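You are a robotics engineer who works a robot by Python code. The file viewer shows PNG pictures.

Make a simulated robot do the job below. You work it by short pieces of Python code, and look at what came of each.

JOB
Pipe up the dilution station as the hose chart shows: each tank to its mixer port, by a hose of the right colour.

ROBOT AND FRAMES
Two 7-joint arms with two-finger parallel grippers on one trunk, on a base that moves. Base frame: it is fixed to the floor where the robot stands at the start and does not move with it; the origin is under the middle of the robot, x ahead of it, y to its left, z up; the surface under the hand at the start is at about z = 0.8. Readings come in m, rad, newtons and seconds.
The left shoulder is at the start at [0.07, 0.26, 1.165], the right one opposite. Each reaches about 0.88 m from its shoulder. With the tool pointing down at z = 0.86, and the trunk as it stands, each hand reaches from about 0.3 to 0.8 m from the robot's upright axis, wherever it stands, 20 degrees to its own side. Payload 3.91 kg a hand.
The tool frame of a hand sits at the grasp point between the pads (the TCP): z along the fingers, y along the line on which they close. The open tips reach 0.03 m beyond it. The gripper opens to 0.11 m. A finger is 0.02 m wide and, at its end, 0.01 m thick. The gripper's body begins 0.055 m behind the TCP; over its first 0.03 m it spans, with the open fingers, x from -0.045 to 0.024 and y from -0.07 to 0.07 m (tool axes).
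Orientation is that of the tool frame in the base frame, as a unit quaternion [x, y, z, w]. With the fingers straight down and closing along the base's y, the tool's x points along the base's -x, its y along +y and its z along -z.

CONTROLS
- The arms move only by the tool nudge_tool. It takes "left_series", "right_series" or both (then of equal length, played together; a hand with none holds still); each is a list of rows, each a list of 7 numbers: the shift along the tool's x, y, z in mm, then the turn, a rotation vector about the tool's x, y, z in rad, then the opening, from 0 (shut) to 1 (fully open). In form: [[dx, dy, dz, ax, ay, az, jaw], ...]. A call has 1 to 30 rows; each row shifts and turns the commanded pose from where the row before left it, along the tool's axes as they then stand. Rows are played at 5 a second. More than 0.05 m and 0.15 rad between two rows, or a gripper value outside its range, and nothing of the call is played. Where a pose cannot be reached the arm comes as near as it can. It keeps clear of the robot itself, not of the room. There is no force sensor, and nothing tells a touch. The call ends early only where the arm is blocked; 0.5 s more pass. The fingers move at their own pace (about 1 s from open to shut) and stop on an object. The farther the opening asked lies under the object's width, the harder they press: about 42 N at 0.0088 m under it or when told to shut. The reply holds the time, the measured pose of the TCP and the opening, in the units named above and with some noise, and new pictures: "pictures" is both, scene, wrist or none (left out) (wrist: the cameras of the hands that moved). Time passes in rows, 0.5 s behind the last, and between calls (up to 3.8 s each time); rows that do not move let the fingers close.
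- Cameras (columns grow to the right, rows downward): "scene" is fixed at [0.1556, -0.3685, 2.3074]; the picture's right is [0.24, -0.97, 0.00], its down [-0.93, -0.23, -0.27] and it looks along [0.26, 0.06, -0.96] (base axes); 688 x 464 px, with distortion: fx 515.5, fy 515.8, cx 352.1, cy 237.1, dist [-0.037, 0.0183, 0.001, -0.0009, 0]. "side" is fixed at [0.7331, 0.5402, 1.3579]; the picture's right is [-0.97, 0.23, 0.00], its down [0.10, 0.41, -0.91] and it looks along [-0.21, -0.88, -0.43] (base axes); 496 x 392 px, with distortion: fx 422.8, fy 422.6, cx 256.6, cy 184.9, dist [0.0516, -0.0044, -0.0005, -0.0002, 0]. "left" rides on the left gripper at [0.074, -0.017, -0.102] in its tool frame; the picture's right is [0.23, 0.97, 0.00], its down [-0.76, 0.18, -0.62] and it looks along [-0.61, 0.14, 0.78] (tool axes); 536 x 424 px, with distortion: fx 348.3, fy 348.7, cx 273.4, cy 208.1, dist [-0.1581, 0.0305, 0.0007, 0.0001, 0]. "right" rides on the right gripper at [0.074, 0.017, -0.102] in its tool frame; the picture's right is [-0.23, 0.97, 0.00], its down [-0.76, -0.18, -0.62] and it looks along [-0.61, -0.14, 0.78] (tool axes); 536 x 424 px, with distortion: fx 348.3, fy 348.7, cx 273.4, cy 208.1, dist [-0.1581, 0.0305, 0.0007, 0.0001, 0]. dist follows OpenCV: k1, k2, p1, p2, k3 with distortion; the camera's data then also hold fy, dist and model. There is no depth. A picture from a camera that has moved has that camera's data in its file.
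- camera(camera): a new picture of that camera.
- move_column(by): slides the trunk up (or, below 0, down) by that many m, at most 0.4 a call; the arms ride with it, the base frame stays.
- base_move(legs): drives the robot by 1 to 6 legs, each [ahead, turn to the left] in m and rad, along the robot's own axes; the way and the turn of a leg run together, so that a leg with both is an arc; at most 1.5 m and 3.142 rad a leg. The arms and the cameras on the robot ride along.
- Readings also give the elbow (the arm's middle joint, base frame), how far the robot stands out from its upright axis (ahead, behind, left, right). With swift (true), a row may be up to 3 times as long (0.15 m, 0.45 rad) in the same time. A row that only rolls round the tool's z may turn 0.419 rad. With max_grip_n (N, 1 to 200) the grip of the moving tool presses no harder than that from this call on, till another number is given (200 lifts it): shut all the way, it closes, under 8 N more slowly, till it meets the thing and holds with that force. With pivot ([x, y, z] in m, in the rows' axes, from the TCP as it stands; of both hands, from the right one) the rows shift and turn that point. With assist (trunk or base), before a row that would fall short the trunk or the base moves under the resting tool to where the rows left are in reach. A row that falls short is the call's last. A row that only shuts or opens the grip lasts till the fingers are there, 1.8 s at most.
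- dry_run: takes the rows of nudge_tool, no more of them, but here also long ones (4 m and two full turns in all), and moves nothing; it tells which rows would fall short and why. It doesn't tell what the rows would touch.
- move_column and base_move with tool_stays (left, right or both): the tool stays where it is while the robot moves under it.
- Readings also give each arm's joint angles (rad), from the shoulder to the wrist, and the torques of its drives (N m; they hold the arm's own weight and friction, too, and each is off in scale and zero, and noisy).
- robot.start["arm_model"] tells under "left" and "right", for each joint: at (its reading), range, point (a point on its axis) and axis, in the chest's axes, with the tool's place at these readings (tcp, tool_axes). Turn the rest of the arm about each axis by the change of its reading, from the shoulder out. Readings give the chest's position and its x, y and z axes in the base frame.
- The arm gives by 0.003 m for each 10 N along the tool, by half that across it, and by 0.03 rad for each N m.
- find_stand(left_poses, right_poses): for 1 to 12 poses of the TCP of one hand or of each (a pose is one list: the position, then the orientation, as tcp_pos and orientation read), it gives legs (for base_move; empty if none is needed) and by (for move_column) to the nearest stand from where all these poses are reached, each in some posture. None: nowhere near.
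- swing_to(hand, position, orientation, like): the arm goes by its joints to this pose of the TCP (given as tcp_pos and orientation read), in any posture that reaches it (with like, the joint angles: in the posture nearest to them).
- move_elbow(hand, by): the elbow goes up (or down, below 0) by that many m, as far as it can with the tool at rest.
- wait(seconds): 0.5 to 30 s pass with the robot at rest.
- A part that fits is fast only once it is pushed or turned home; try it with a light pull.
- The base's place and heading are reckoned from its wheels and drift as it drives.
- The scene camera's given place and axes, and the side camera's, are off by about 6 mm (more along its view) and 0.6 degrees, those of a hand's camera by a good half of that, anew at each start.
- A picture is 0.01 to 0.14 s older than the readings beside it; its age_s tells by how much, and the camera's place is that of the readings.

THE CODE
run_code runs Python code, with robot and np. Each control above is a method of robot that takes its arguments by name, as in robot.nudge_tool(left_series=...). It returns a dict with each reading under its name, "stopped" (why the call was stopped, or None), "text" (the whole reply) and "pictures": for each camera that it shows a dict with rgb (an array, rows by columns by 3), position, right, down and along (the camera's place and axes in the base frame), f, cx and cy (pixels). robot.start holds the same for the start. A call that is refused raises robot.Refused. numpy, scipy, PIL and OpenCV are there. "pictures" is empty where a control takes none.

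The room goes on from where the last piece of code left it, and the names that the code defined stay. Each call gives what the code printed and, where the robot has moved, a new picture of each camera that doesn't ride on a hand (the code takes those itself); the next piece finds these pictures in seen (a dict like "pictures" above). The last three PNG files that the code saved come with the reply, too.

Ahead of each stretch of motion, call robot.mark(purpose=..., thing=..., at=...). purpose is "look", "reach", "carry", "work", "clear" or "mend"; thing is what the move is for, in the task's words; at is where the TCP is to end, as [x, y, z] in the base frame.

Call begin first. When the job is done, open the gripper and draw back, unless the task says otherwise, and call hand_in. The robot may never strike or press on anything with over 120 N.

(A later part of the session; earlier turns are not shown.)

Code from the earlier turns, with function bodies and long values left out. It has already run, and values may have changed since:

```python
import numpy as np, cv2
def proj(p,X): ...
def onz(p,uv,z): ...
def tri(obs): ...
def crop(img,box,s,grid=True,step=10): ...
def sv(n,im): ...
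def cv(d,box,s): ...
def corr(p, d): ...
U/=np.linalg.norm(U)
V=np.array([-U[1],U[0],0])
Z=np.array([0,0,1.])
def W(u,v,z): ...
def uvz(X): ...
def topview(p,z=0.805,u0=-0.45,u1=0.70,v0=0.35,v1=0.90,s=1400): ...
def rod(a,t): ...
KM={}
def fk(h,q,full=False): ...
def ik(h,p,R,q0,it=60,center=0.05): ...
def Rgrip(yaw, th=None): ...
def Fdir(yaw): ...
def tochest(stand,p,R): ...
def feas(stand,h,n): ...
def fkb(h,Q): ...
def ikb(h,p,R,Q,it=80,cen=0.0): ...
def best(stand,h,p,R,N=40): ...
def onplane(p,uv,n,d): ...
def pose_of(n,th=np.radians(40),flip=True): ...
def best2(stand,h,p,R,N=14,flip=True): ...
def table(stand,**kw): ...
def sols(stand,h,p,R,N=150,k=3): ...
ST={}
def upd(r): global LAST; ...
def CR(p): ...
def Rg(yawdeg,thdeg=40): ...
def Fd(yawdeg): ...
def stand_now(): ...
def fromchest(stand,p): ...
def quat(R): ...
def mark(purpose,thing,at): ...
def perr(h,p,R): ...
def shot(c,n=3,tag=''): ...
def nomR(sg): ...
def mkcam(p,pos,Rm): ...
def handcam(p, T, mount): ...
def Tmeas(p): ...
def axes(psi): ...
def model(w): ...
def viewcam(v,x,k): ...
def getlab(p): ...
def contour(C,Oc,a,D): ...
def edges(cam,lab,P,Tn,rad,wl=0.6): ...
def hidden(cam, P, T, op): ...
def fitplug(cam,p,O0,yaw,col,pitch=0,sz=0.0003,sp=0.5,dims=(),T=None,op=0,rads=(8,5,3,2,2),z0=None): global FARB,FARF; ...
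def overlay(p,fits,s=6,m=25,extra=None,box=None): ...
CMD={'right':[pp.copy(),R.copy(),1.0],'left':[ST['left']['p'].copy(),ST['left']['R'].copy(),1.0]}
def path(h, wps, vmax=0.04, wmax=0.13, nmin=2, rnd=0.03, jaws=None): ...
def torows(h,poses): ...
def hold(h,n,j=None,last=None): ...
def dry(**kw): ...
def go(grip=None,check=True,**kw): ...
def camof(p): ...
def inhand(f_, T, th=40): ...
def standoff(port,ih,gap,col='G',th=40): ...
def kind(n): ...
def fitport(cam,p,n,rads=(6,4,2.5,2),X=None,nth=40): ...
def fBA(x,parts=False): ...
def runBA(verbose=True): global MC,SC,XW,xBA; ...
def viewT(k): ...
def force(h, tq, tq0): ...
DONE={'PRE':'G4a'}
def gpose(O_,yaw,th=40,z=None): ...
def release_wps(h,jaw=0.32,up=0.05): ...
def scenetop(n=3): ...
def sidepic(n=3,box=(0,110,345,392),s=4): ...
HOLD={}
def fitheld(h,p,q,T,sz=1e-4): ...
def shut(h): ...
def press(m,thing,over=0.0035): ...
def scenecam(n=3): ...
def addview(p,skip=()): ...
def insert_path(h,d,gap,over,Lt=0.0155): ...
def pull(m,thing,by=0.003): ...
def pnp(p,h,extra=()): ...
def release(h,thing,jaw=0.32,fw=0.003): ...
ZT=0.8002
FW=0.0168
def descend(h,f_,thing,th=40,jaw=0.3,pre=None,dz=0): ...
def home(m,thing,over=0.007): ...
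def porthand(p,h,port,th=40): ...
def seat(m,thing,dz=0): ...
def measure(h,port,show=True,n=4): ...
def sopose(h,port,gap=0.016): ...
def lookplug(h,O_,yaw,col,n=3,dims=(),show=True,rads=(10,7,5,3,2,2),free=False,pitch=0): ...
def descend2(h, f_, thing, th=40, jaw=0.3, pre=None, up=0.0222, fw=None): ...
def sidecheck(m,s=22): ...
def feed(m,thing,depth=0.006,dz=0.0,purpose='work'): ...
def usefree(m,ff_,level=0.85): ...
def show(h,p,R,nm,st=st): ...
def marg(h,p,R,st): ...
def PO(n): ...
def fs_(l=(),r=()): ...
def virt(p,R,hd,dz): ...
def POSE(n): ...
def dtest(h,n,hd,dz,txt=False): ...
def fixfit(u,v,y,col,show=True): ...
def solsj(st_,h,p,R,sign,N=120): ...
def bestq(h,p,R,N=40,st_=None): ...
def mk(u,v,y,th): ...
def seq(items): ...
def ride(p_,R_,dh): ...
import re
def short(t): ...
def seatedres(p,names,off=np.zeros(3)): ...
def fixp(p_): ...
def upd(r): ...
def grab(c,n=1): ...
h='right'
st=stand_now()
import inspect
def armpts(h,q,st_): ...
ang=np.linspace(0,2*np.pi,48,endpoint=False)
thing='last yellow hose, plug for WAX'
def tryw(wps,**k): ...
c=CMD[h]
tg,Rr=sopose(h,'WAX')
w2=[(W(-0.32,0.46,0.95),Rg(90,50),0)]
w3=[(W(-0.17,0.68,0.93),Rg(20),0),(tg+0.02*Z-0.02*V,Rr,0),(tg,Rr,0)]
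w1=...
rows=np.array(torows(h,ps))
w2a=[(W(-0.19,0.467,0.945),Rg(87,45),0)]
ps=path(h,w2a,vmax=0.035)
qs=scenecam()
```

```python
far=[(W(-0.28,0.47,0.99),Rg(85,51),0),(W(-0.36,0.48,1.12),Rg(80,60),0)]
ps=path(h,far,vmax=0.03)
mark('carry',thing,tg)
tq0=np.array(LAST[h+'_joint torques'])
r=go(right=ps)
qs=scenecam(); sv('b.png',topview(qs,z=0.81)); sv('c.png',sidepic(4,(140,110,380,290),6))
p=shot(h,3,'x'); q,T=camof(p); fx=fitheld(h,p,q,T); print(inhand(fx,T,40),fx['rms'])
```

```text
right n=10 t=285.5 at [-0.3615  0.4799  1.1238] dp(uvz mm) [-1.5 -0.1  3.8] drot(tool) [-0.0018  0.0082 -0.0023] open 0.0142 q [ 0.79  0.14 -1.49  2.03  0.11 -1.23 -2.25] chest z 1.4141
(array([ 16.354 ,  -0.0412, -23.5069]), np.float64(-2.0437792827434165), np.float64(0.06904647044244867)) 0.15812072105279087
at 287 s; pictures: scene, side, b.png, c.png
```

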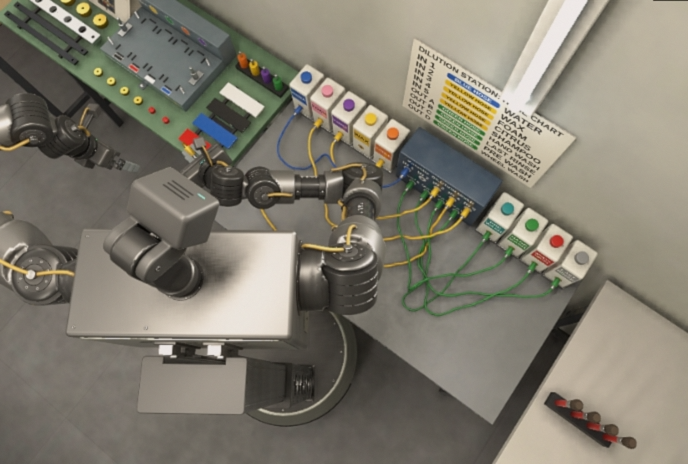

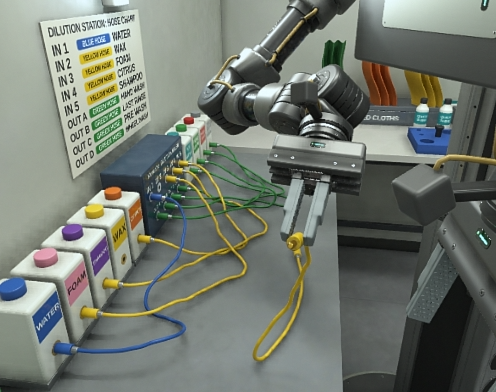

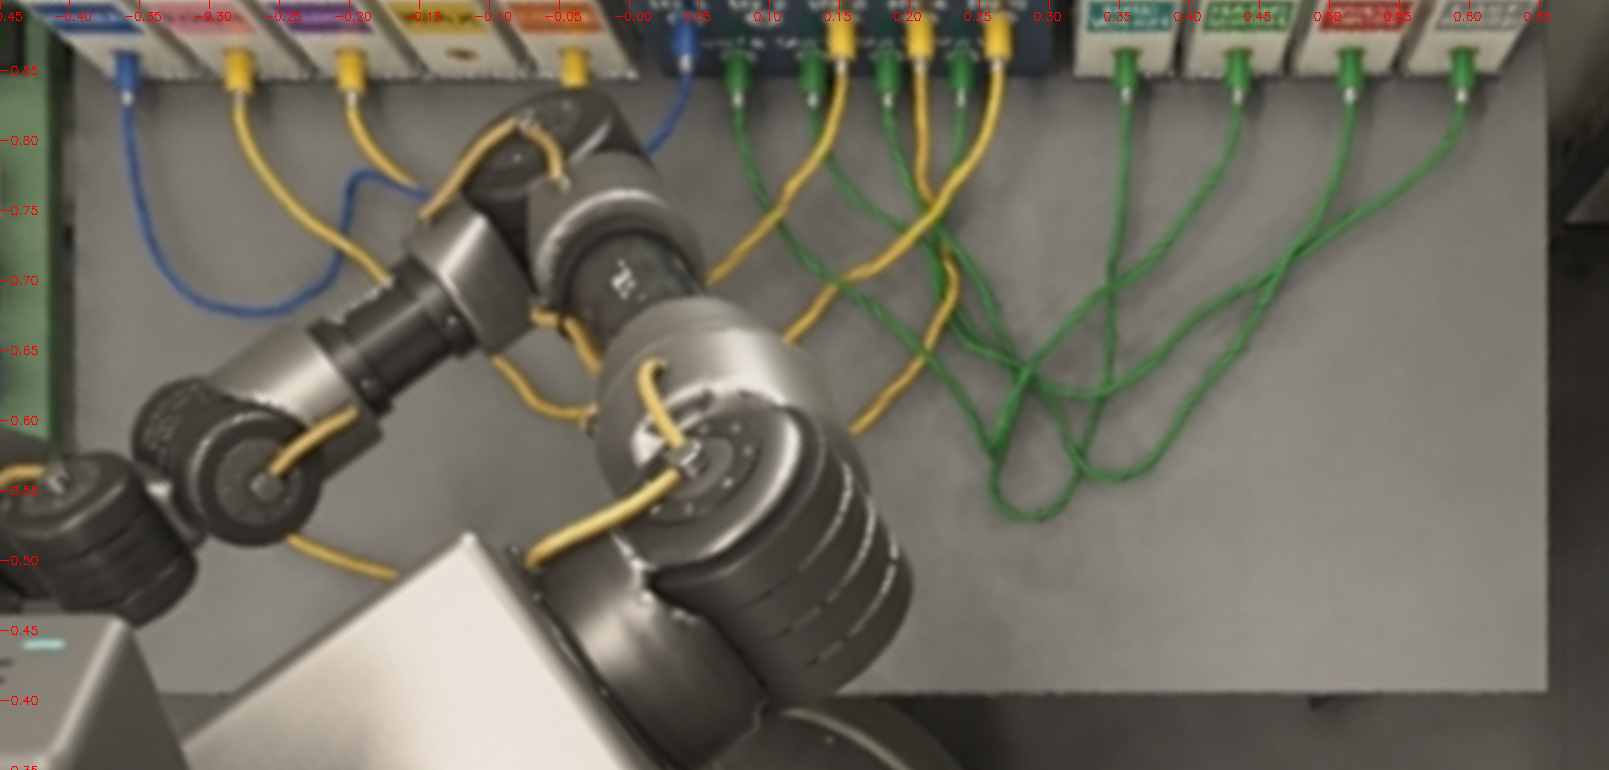

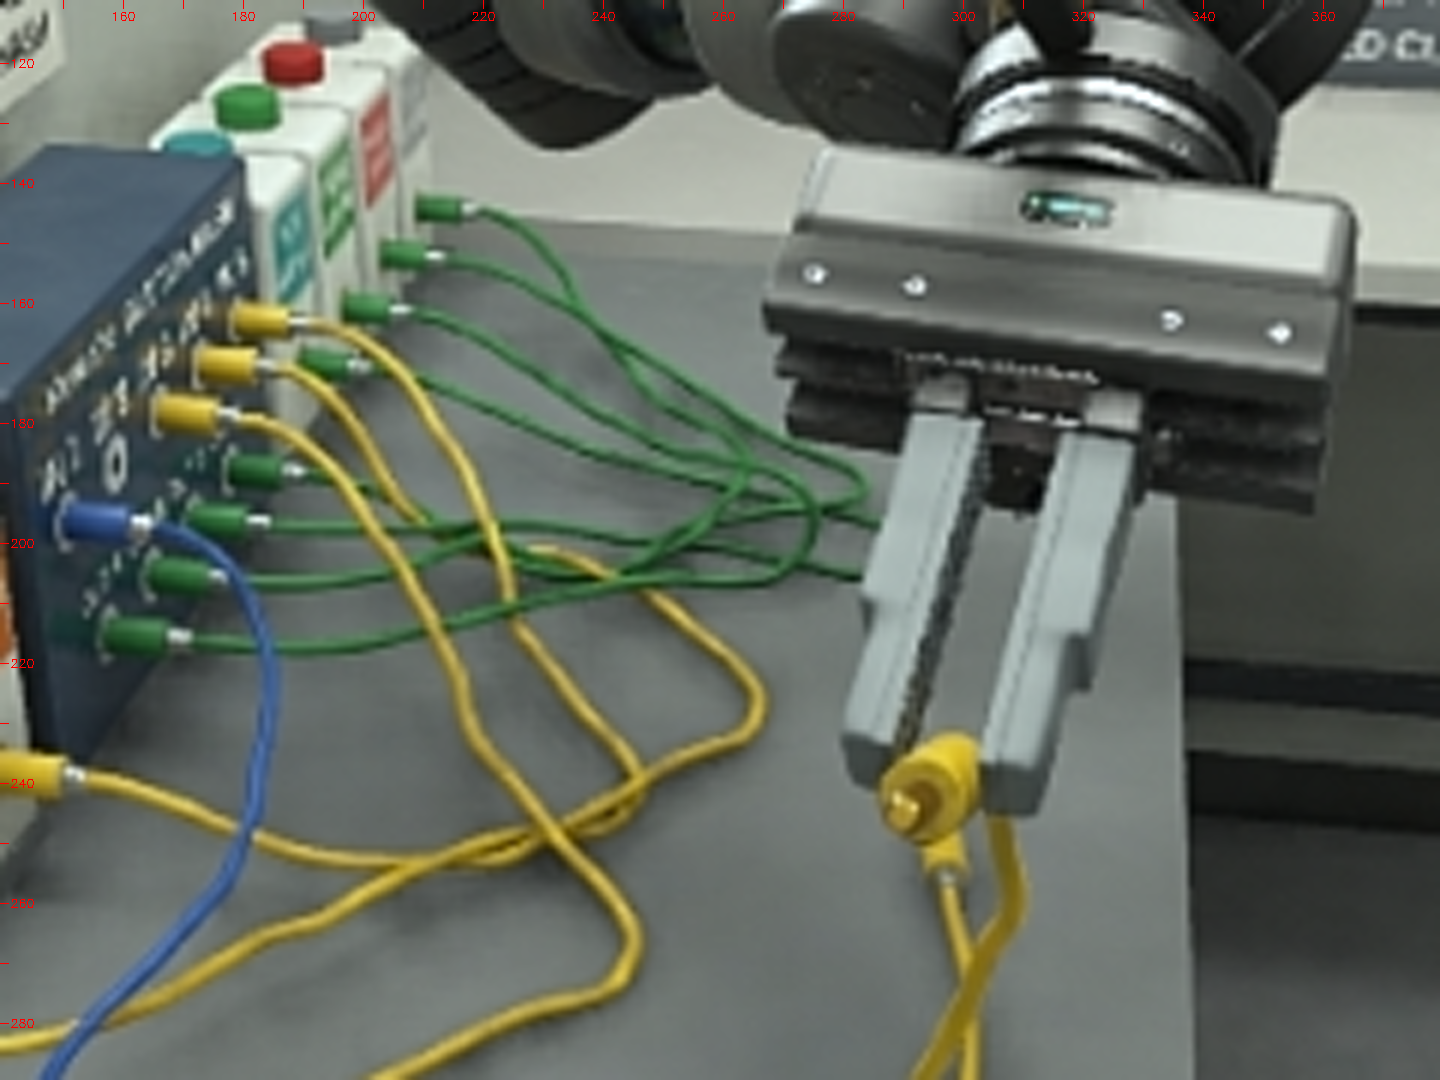

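```python
ffx=fitplug(q,p,fx['O'],fx['yaw'],'Y',pitch=fx['pitch'],T=T,op=p['open'],sz=0.01,sp=20,rads=(3,2.5,2,2)); print(inhand(ffx,T,40),ffx['rms'])
sv('a.png',np.hstack([crop(HOLD[h]['p0']['rgb'],(215,85,335,275),5),overlay(p,[ffx],5,box=(215,85,335,275))]))
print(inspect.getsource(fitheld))
import sys
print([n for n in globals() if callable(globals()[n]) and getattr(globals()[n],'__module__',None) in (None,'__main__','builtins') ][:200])
sv('c.png',sidepic(4,(220,200,360,380),6))
```

```text
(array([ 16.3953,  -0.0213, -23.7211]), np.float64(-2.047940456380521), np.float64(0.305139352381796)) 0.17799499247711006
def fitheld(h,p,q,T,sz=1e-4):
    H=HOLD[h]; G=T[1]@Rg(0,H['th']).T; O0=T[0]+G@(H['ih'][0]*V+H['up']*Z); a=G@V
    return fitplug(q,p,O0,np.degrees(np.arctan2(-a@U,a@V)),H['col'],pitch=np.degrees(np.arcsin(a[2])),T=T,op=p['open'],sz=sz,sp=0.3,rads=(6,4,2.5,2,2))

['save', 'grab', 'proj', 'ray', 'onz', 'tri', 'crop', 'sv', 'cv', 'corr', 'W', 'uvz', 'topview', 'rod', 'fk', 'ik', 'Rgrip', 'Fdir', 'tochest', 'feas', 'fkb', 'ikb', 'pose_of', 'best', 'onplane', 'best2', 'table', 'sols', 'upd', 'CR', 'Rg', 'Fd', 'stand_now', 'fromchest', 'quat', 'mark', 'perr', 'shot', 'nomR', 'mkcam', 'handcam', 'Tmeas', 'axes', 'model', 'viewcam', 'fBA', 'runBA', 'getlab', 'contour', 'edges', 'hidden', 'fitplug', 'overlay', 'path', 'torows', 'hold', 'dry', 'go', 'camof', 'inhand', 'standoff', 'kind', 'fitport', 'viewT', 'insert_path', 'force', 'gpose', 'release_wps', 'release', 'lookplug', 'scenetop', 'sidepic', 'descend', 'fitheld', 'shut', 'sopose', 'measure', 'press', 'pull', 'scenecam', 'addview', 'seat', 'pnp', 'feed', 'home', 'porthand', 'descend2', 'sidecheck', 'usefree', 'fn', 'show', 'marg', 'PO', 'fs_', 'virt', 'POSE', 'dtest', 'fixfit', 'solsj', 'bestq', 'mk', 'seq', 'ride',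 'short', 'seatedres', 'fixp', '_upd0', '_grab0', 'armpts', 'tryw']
at 287 s; pictures: a.png, c.png
```

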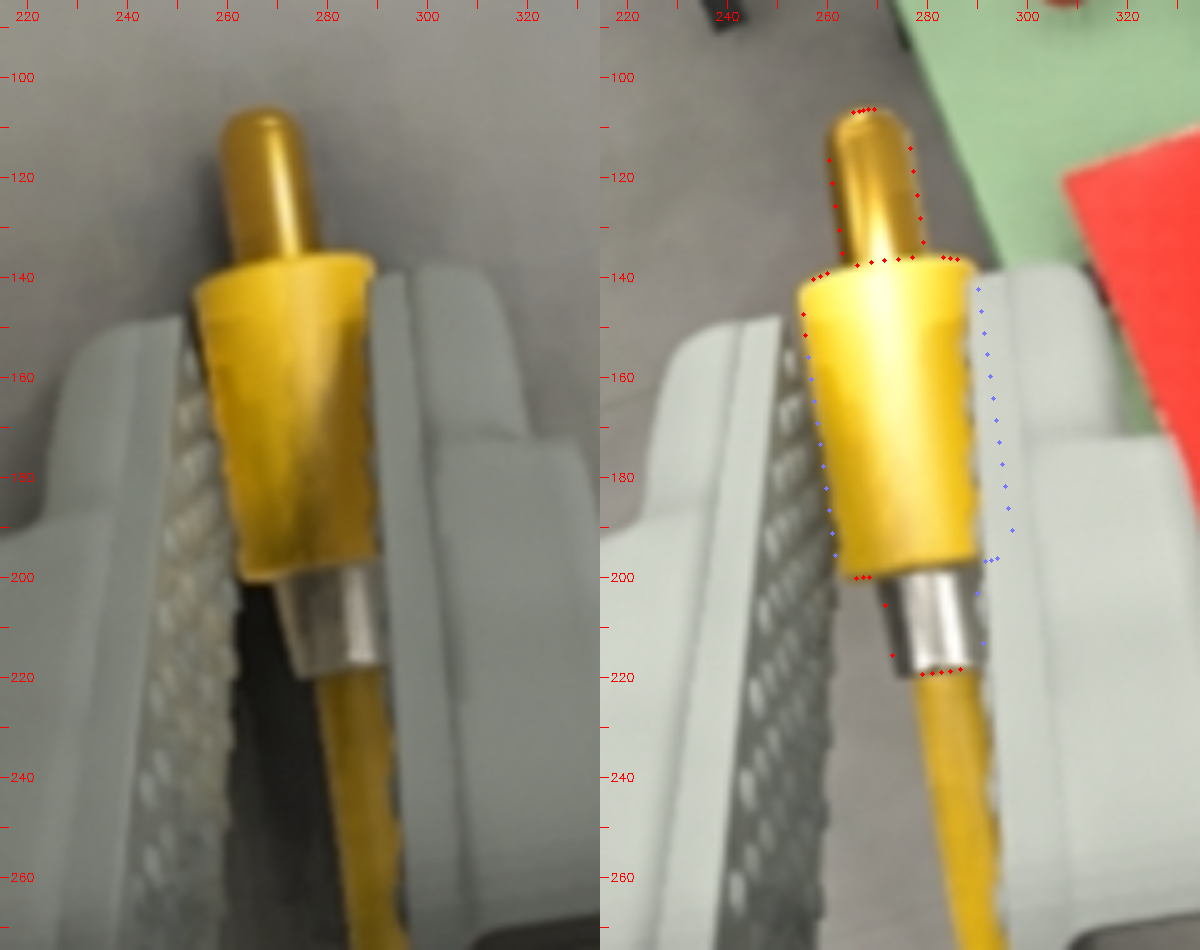

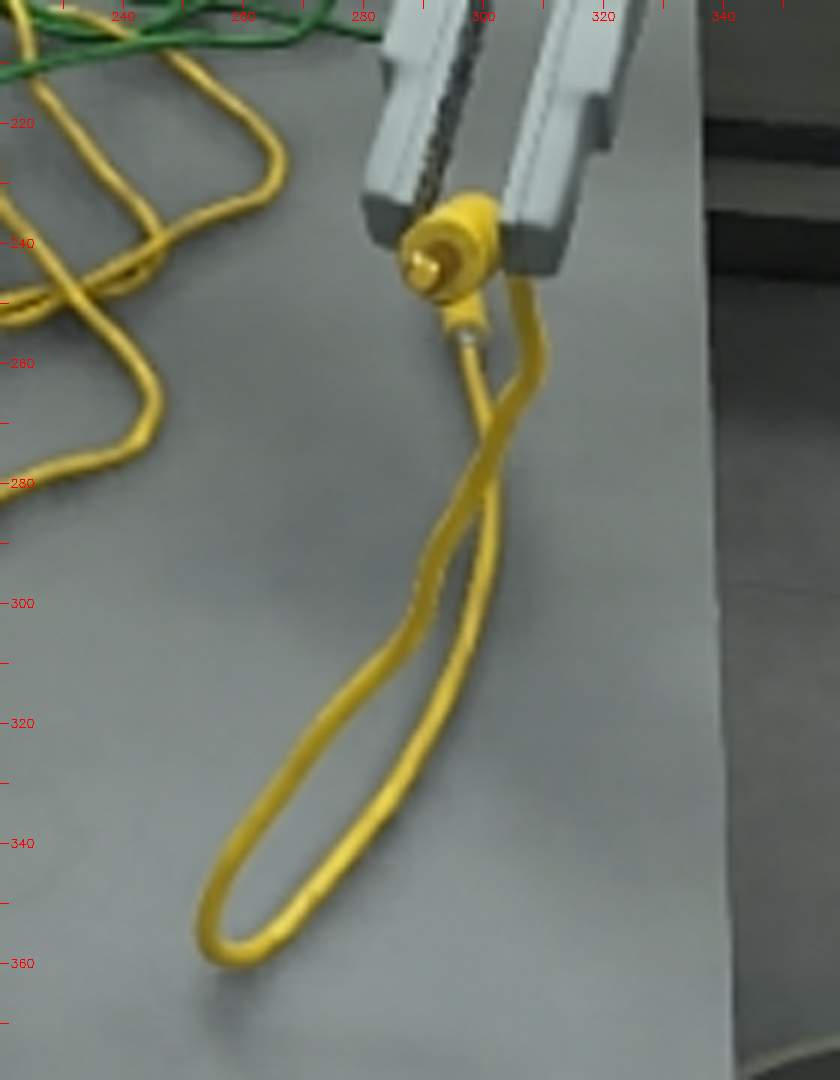

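```python
pS=shot('side',6); cs=np.array(qs['position']); fs=[]
for (u_,v_) in [(-0.11,0.75),(-0.19,0.775),(-0.04,0.765)]:
    P0=W(u_,v_,0.81); pts=np.array([P0+(cs-P0)*(z-0.81)/(cs[2]-0.81) for z in np.arange(0.81,0.895,0.01)]); px=proj(SC['side'],pts); fs.append(dict(px=px,e=px,w=np.ones(len(px)))); print(uvz(pts[4]))
sv('c.png',overlay(pS,fs,8,box=(110,210,220,330)))
tg,Rr=sopose(h,'WAX'); print(uvz(tg))
w3=[(W(-0.27,0.56,1.01),Rg(58,42),0),(W(-0.17,0.68,0.935),Rg(20),0),(tg+0.035*Z-0.028*V,Rr,0),(tg,Rr,0)]
ps=path(h,w3,vmax=0.04); print(len(ps),short(dry(right=ps)))
```

```text
[-0.0995  0.7375  0.85  ]
[-0.1774  0.7618  0.85  ]
[-0.0314  0.7521  0.85  ]
[-0.1093  0.7851  0.8721]
15 ok
at 287 s; pictures: scene, side, c.png
```

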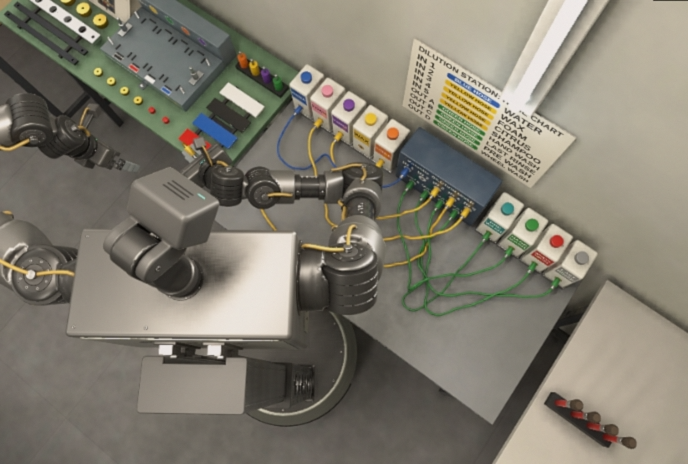

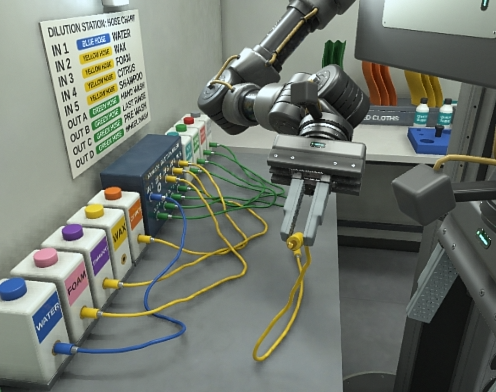

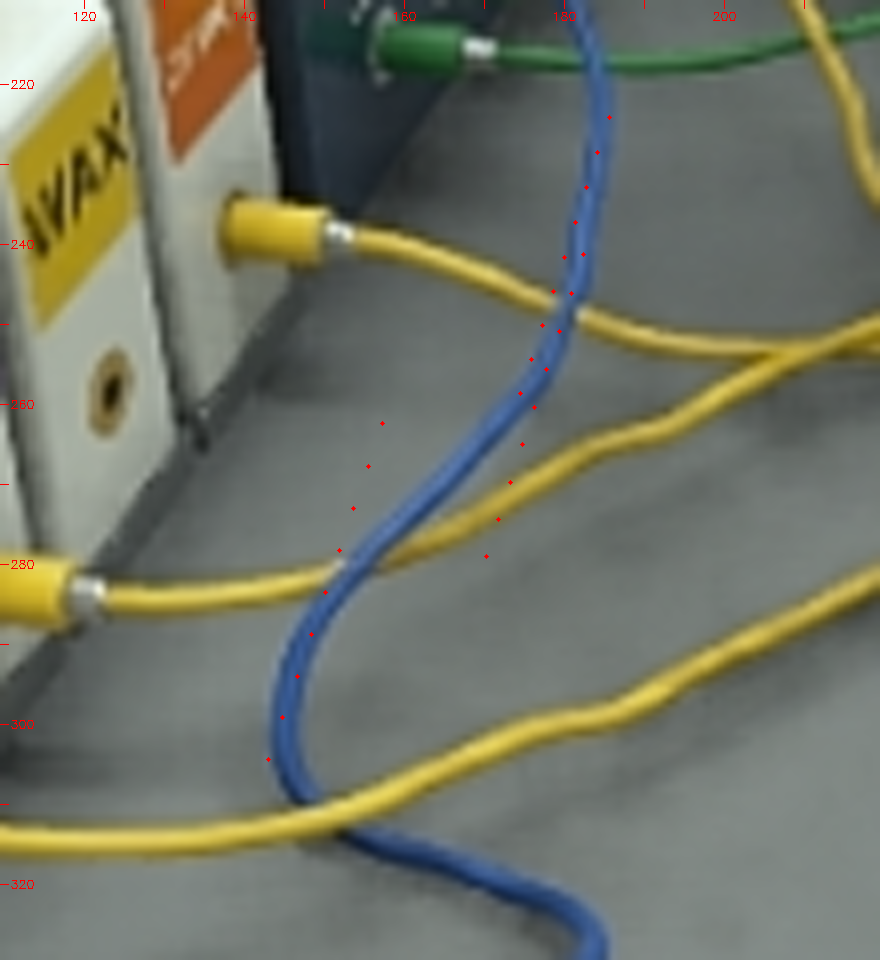

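```python
mark('carry',thing,tg)
go(right=ps)
m=measure(h,'WAX')
fs=[]
for nm in ['SHAMPOO','WAX','CITRUS']:
    P3=XW[nm]+0.011*(np.cos(ang)[:,None]*U+np.sin(ang)[:,None]*Z); px=proj(m['q'],P3); fs.append(dict(px=px,e=px,w=np.ones(len(px))))
sv('b.png',np.hstack([overlay(m['p'],[f],10,box=(int(f['px'][:,0].mean())-30,int(f['px'][:,1].mean())-22,int(f['px'][:,0].mean())+30,int(f['px'][:,1].mean())+22)) for f in fs]))
ff_=sidecheck(m)
```

```text
right n=15 t=290.2 at [-0.1118  0.7852  0.8732] dp(uvz mm) [-2.4  0.1  1.1] drot(tool) [ 0.0005  0.0011 -0.0025] open 0.0145 q [ 0.49  0.45 -1.23  1.5   0.43 -1.38 -1.79] chest z 1.4139
pose corr [0.4 0.5 0.2] [-0.   0.2  0. ] [('WAX', 1.0)] [-0.   -0.   10.98]
held [ 16.1  -0.3 -22.9] [-0.2 -0. ] rms 0.14 up: grasp -22.5 size-based -23.4 yaw -0.1
OFFSET du 1.5 dz 0.1 gap 15.3 T-cmd [-1.8  1.1  0.8]
free (array([ 16.1988,  -0.2184, -23.3891]), np.float64(-0.20826569440655648), np.float64(0.11609260918073751)) rms 0.12 port-tip [ 1.6 15.2  0.5]
at 291 s; pictures: scene, side, a.png, b.png, c.png
```

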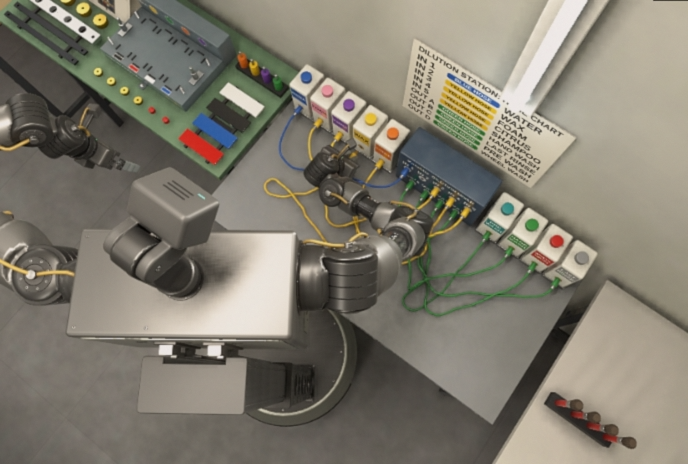

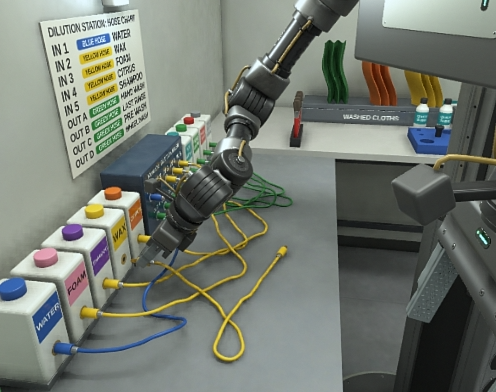

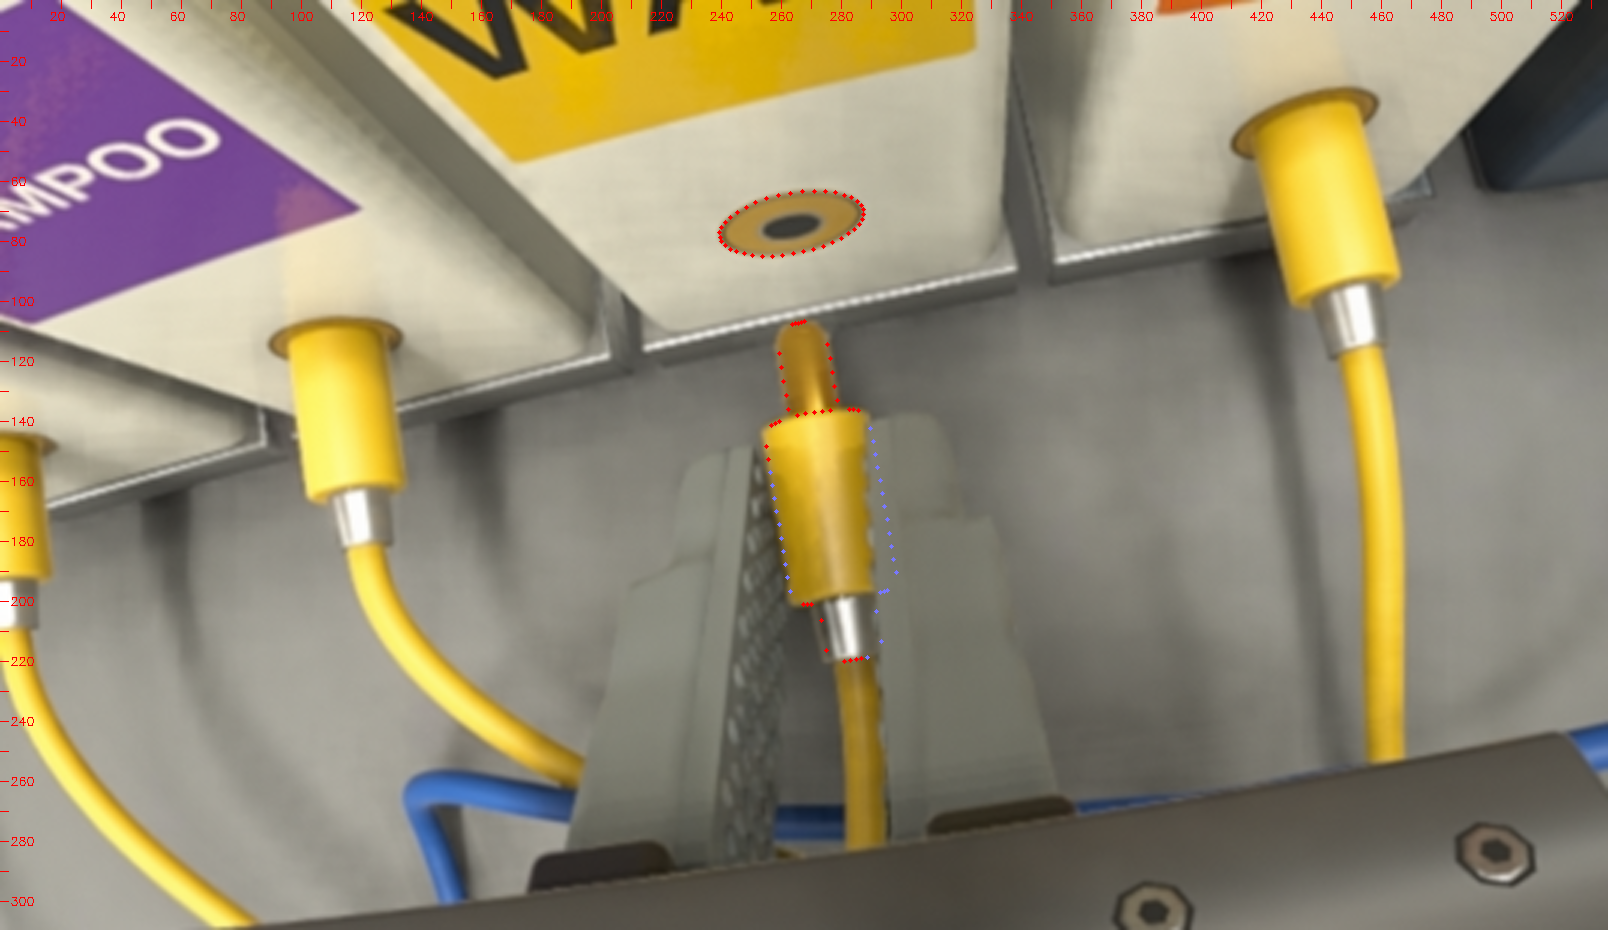

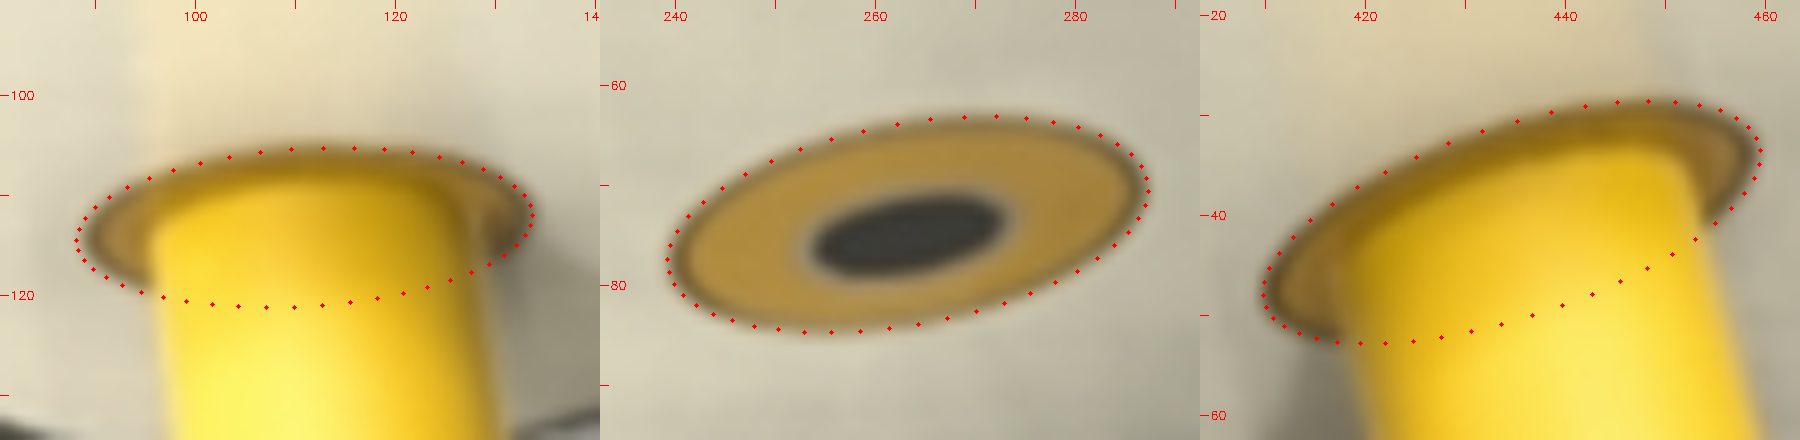

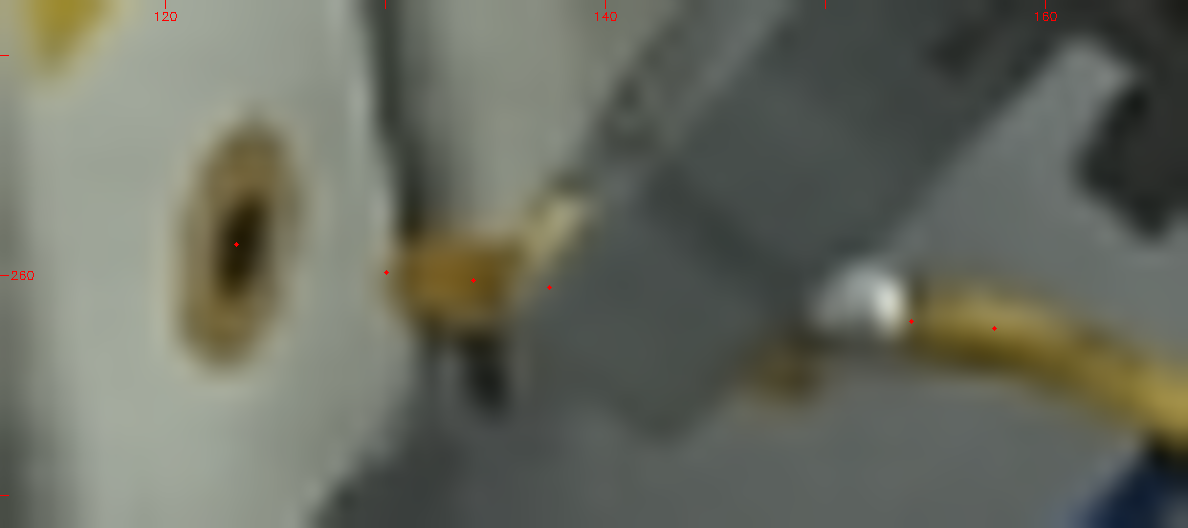

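```python
ok=seat(m,thing,dz=0.0003); print(ok)
```

```text
right n=5 t=292.3 at [-0.1087  0.8075  0.8751] dp(uvz mm) [-0.8  0.1  2.6] drot(tool) [ 0.0017  0.0006 -0.    ] open 0.0145 q [ 0.47  0.44 -1.14  1.45  0.37 -1.34 -1.81] chest z 1.4131
force [ 1.2  2.7 -0.5]
tip-port (u,v,z mm), if the plug has not slipped [0.1 4.7 0.8] ['WAX']
right n=3 t=293.2 at [-0.1092  0.8168  0.8751] dp(uvz mm) [-1.3 -6.2  2.6] drot(tool) [ 0.0042 -0.0075 -0.0058] open 0.0145 q [ 0.46  0.44 -1.08  1.43  0.32 -1.31 -1.83] chest z 1.4138
push force [ 7. 11. -1.]
seated: port in hand (array([ 28.8,   4.4, -24.2]), ['WAX']) plug [ 16.1  -0.3 -22.9]
right n=2 t=293.9 at [-0.1091  0.8164  0.8746] dp(uvz mm) [-1.2  3.9  2.1] drot(tool) [0.0045 0.0064 0.0014] open 0.0145 q [ 0.48  0.44 -1.13  1.44  0.36 -1.32 -1.81] chest z 1.413
force change [ -8.5 -14.6   1.3] tcp moved [ 0.1 -0.4 -0.5]
pulled: port in hand (array([ 30. ,   8.8, -24.3]), ['WAX'])
True
at 294 s; pictures: scene, side, a.png
```

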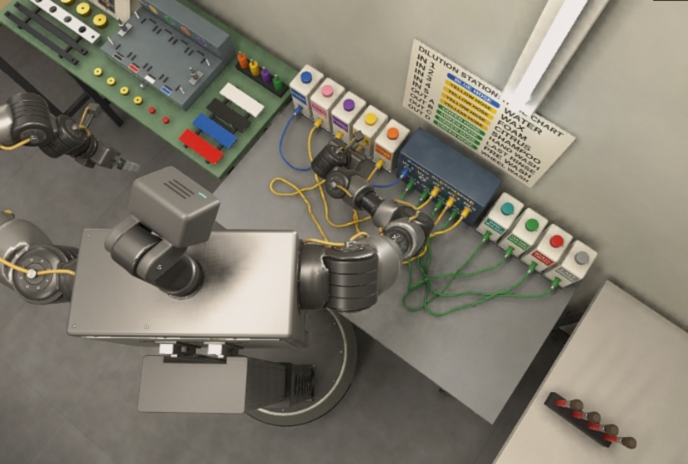

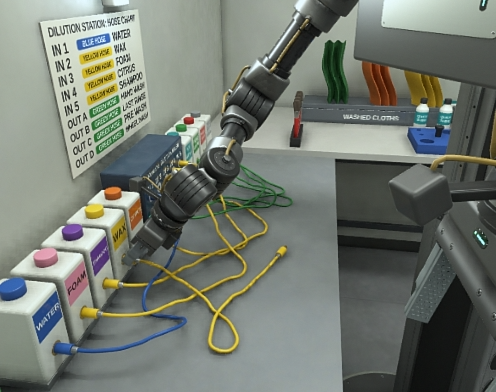

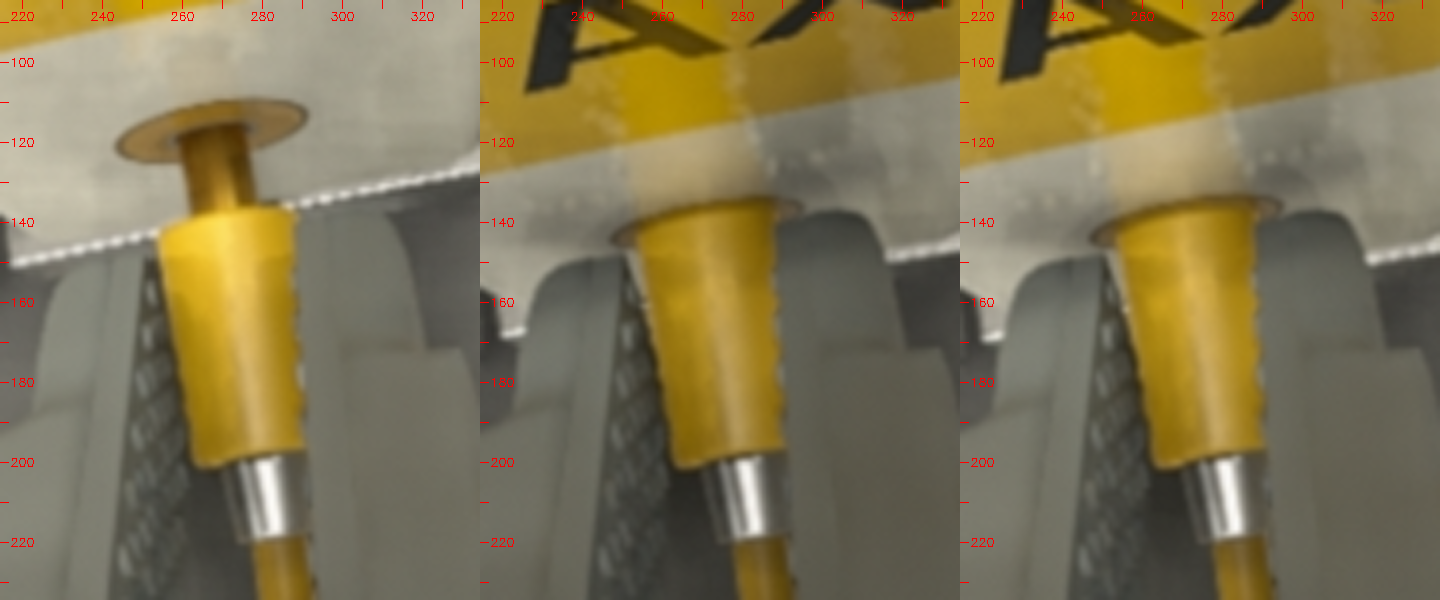

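```python
DONE['WAX']='Y4a'
pS=shot('side',10); qS=dict(SC['side']); qS['rgb']=pS['rgb']
O0=onz(qS,np.array([[282.,251.]]),0.808)[0]; print(uvz(O0))
fb_=fitplug(qS,pS,O0,-105,'Y',rads=(4,3,2,2)); print(uvz(fb_['O']),fb_['yaw'],fb_['rms'])
sv('a.png',overlay(pS,[fb_],16,box=(255,230,305,275)))
sv('b.png',topview(qS,z=0.806,u0=-0.40,u1=0.35,v0=0.38,v1=0.88,s=1800))
print(KM[h]['rng'])
```

```text
[0.0277 0.5339 0.808 ]
[0.0271 0.5361 0.808 ] -101.83418379649267 0.0956623208850394
[[-1.1519  2.9671]
 [-0.4014  2.5656]
 [-2.5656  2.5656]
 [ 0.0349  2.5133]
 [-1.4661  1.4661]
 [-2.0071  2.0071]
 [-3.002   3.002 ]]
at 294 s; pictures: a.png, b.png
```

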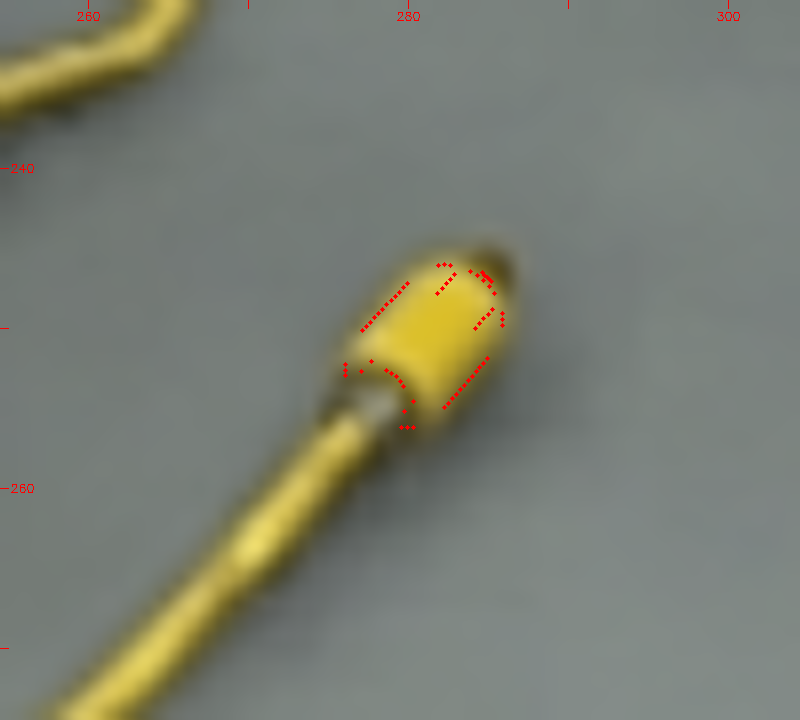

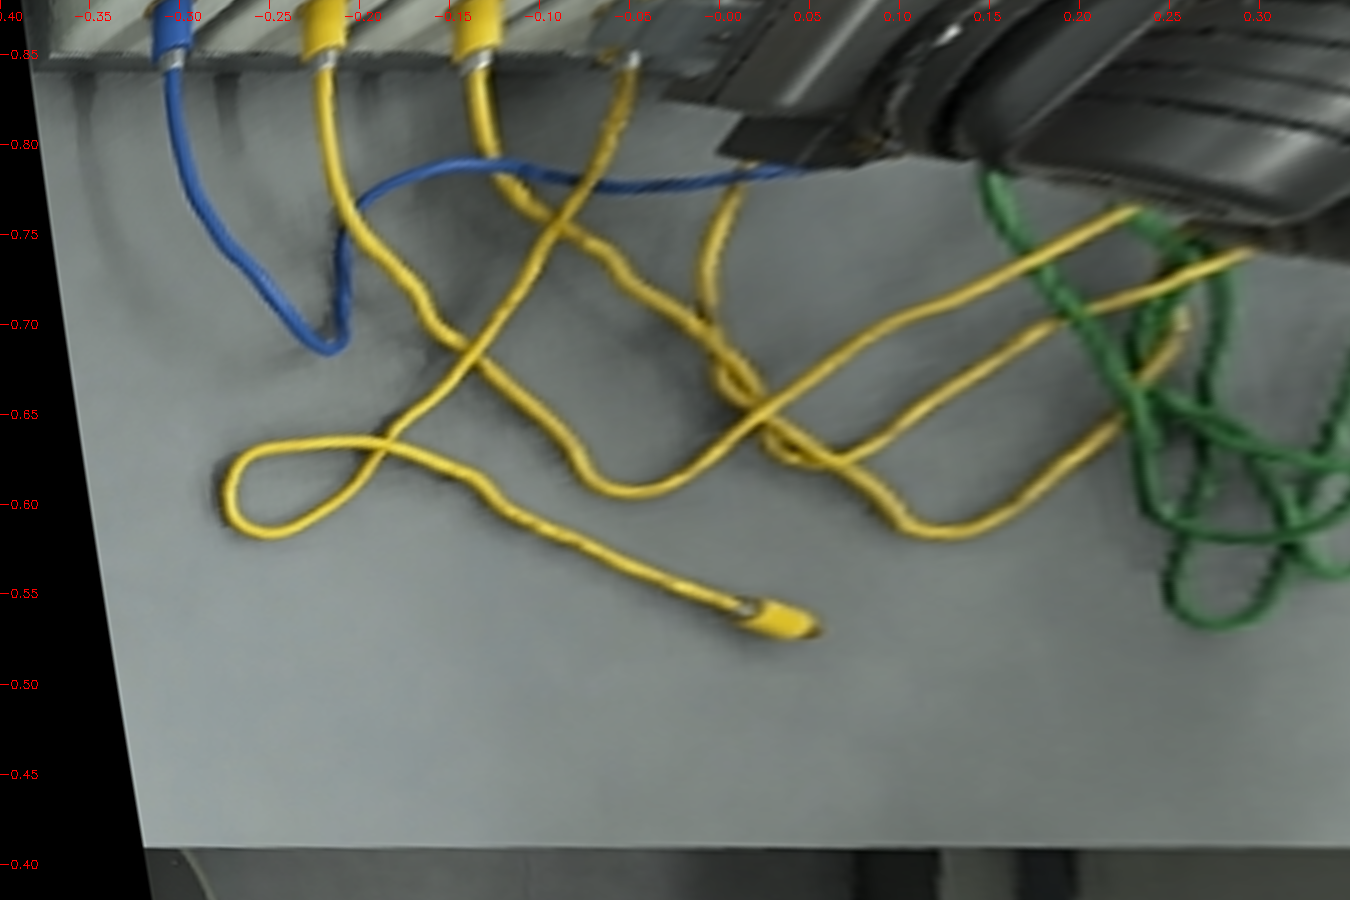

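```python
Ob=W(0.030,0.535,0.808); yb=-105
def gp2(O_,yaw,th):
    # TCP for a grasp with the finger's low corner 2.5 mm over the table
    t=np.radians(th); z=ZT+0.0025+0.0096*np.sin(t)+0.0291*np.cos(t); fw=0.03*np.sin(t)-0.0025
    g=O_-fw*Fd(yaw); g[2]=z; return g,Rg(yaw,th),fw,0.808-z
print(gp2(Ob,yb,40)[2:],gp2(Ob,yb,30)[2:],gp2(Ob,yb,22)[2:])
c=CMD[h]; up=(c[0]+0.048*Z-0.032*V,c[1])
for hd in (0,-15,-35,15):
  for th in (40,30,22):
    g_,R_,fw_,up_=gp2(Ob,yb,th)
    so=standoff('IN2',np.array([fw_,0,up_]),0.016,'Y')
    pv,Rv=virt(g_,R_,hd,0); q_,m_=bestq(h,pv,Rv); 
    pv2,Rv2=virt(so,Rg(0,th),hd,0); q2,m2=bestq(h,pv2,Rv2)
    items=[(up[0],up[1],0,0),(W(-0.05,0.68,0.93),Rg(-40,20),hd,0),(g_+0.06*Z,R_,hd,0),(g_,R_,hd,0),(g_+0.06*Z,R_,hd,0),(W(0.07,0.66,0.94),Rg(-40,20),hd,0),(so,Rg(0,th),hd,0)]
    print(hd,th,None if q_ is None else np.round(q_,2),round(m_,2),'IN2',round(m2,2),'|',short(dry(right=seq(items))))
```

```text
(np.float64(0.016783628290596177), np.float64(-0.023162654347752887)) (np.float64(0.012499999999999997), np.float64(-0.024701339250127075)) (np.float64(0.00873819780247736), np.float64(-0.025277273464686223))
0 40 [ 1.02  0.06 -2.23  1.35 -1.34  0.05  2.29] 0.13 IN2 0.51 | ok
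0 30 [ 1.02  0.19 -2.14  1.55 -1.3  -0.18  2.36] 0.17 IN2 0.54 | ok
0 22 [ 0.99  0.29 -2.07  1.69 -1.27 -0.37  2.37] 0.2 IN2 0.49 | ok
-15 40 [ 1.01 -0.24 -2.32  0.99 -1.43  0.13  2.01] 0.03 IN2 0.68 | ok
-15 30 [ 1.05 -0.09 -2.2   1.29 -1.35 -0.09  2.14] 0.12 IN2 0.63 | ok
-15 22 [ 1.04  0.03 -2.13  1.46 -1.3  -0.26  2.18] 0.17 IN2 0.47 | ok
-35 40 [ 0.37 -0.24 -1.13  0.93  0.16 -2.   -0.43] 0.01 IN2 0.78 | row 3, 4, 5, 6 (row 3: joint 6 at its end (1 is at the shoulder); short by 0.084 m and 0.628 rad
-35 30 [ 0.28 -0.15 -0.99  1.18 -0.06 -1.95 -0.29] 0.05 IN2 0.65 | row 3, 4, 5, 6 (row 3: joint 6 at its end (1 is at the shoulder); short by 0.073 m and 0.524 rad
-35 22 [ 0.22 -0.09 -0.94  1.33 -0.05 -1.89 -0.33] 0.12 IN2 0.52 | ok
15 40 [ 0.94  0.36 -2.11  1.58 -1.29 -0.08  2.46] 0.17 IN2 0.42 | row 7 (row 7: joint 3 at its end (1 is at the shoulder); short by 0.017 m and 0.105 rad
15 30 [ 0.9   0.47 -2.04  1.75 -1.26 -0.32  2.5 ] 0.2 IN2 0.41 | ok
15 22 [ 0.85  0.56 -1.97  1.86 -1.24 -0.51  2.49] 0.23 IN2 0.46 | ok
at 294 s; pictures: scene, side
```

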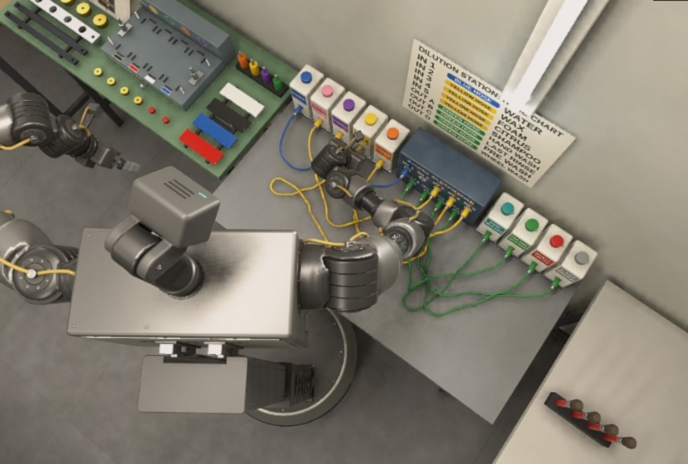

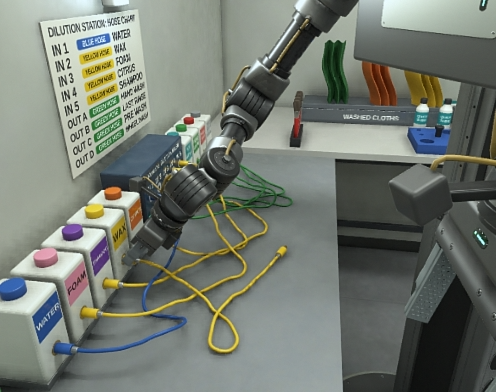

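```python
g,Rr=gpose(Ob,yb); p0=c[0]+0.003*V
so=standoff('IN2',np.array([FW,0,-0.023]),0.016,'Y')
for thm in (40,33,27,20):
    wps=[(p0+0.045*Z-0.035*V,c[1],0.3),(W(-0.05,0.68,0.93),Rg(-40,thm),0.3),(g+0.06*Z,Rr,0.28)]
    ps=path(h,wps,vmax=0.04,wmax=0.14)
    tail=[(g,Rr,0.28),(g+0.04*Z,Rr,0.28),(W(0.07,0.66,0.94),Rg(-40,thm),0.28),(so,Rg(0),0.28)]
    print(thm,len(ps),short(dry(right=ps)),'|',short(dry(right=ps+tail)))
```

```text
40 16 ok | row 19, 20 (row 19: joint 3, 5 at its end (1 is at the shoulder); short by 0.006 m and 0.052 rad
33 17 row 8, 9, 10, 11, 12, 13, 14, 15, 16 (row 8: joint 6 at its end (1 is at the shoulder); short by 0.018 m and 0.122 rad | row 8, 9, 10, 11, 12, 13, 14, 15, 16, 17, 18, 19, 20 (row 8: joint 6 at its end (1 is at the shoulder); short by 0.018 m and 0.122
27 17 row 8, 9, 10, 11, 12, 13, 14, 15, 16 (row 8: joint 6 at its end (1 is at the shoulder); short by 0.007 m and 0.052 rad | row 8, 9, 10, 11, 12, 13, 14, 15, 16, 17, 18, 19, 20 (row 8: joint 6 at its end (1 is at the shoulder); short by 0.007 m and 0.052
20 17 row 9, 10, 11, 12, 13, 14, 15, 16, 17 (row 9: joint 6 at its end (1 is at the shoulder); short by 0.014 m and 0.105 rad | row 9, 10, 11, 12, 13, 14, 15, 16, 17, 18, 19, 20 (row 9: joint 6 at its end (1 is at the shoulder); short by 0.014 m and 0.105 ra
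at 294 s; pictures: scene, side
```

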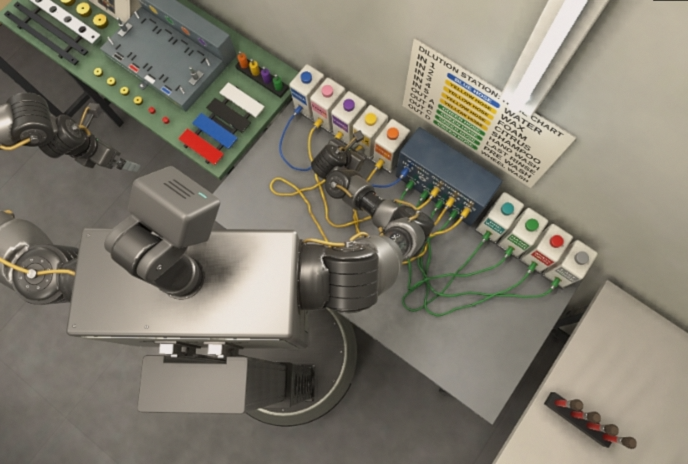

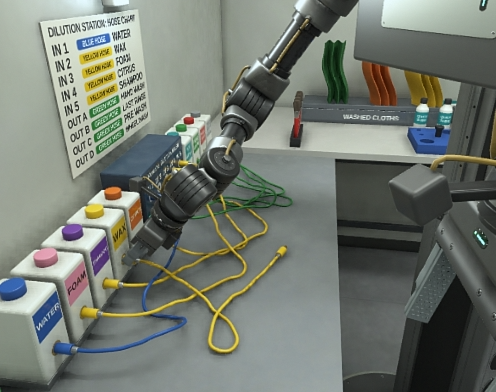

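```python
import time,itertools
t0=time.time(); res={}
for (u_,v_,z_) in [(-0.05,0.68,0.93),(-0.08,0.66,0.90),(-0.03,0.70,0.91),(-0.05,0.62,0.90),(0.0,0.66,0.92)]:
    line=[]
    for ym,thm in [(-40,45),(-40,40),(-40,35),(-40,10),(-55,40),(-55,25),(-55,10),(-25,40),(-25,10)]:
        wps=[(p0+0.045*Z-0.035*V,c[1],0.3),(W(u_,v_,z_),Rg(ym,thm),0.3),(g+0.06*Z,Rr,0.28)]
        ps=path(h,wps,vmax=0.04,wmax=0.14)+[(g+0.03*Z,Rr,0.28),(g,Rr,0.28)]
        s=short(dry(right=ps)); res[(u_,v_,z_,ym,thm)]=s
        line.append('%d/%d:%s'%(ym,thm,'OK' if s=='ok' else re.search(r'joint ([\d, ]+)|body',s).group(0) if re.search(r'joint ([\d, ]+)|body',s) else s[:20]))
    print((u_,v_,z_),line)
print(time.time()-t0)
```

```text
(-0.05, 0.68, 0.93) ['-40/45:OK', '-40/40:OK', '-40/35:OK', '-40/10:joint 6 ', '-55/40:OK', '-55/25:OK', '-55/10:joint 6 ', '-25/40:joint 6 ', '-25/10:joint 6 ']
(-0.08, 0.66, 0.9) ['-40/45:OK', '-40/40:OK', '-40/35:joint 6 ', '-40/10:joint 6 ', '-55/40:OK', '-55/25:joint 6 ', '-55/10:joint 6 ', '-25/40:joint 6 ', '-25/10:joint 6 ']
(-0.03, 0.7, 0.91) ['-40/45:joint 6 ', '-40/40:joint 6 ', '-40/35:joint 6 ', '-40/10:joint 6 ', '-55/40:OK', '-55/25:joint 6 ', '-55/10:joint 6 ', '-25/40:joint 6 ', '-25/10:joint 6 ']
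(-0.05, 0.62, 0.9) ['-40/45:OK', '-40/40:OK', '-40/35:OK', '-40/10:joint 6 ', '-55/40:OK', '-55/25:OK', '-55/10:joint 6 ', '-25/40:joint 6 ', '-25/10:joint 6 ']
(0.0, 0.66, 0.92) ['-40/45:OK', '-40/40:OK', '-40/35:joint 6 ', '-40/10:joint 6 ', '-55/40:OK', '-55/25:OK', '-55/10:joint 6 ', '-25/40:joint 6 ', '-25/10:joint 6 ']
11.576612710952759
at 294 s; pictures: scene, side
```

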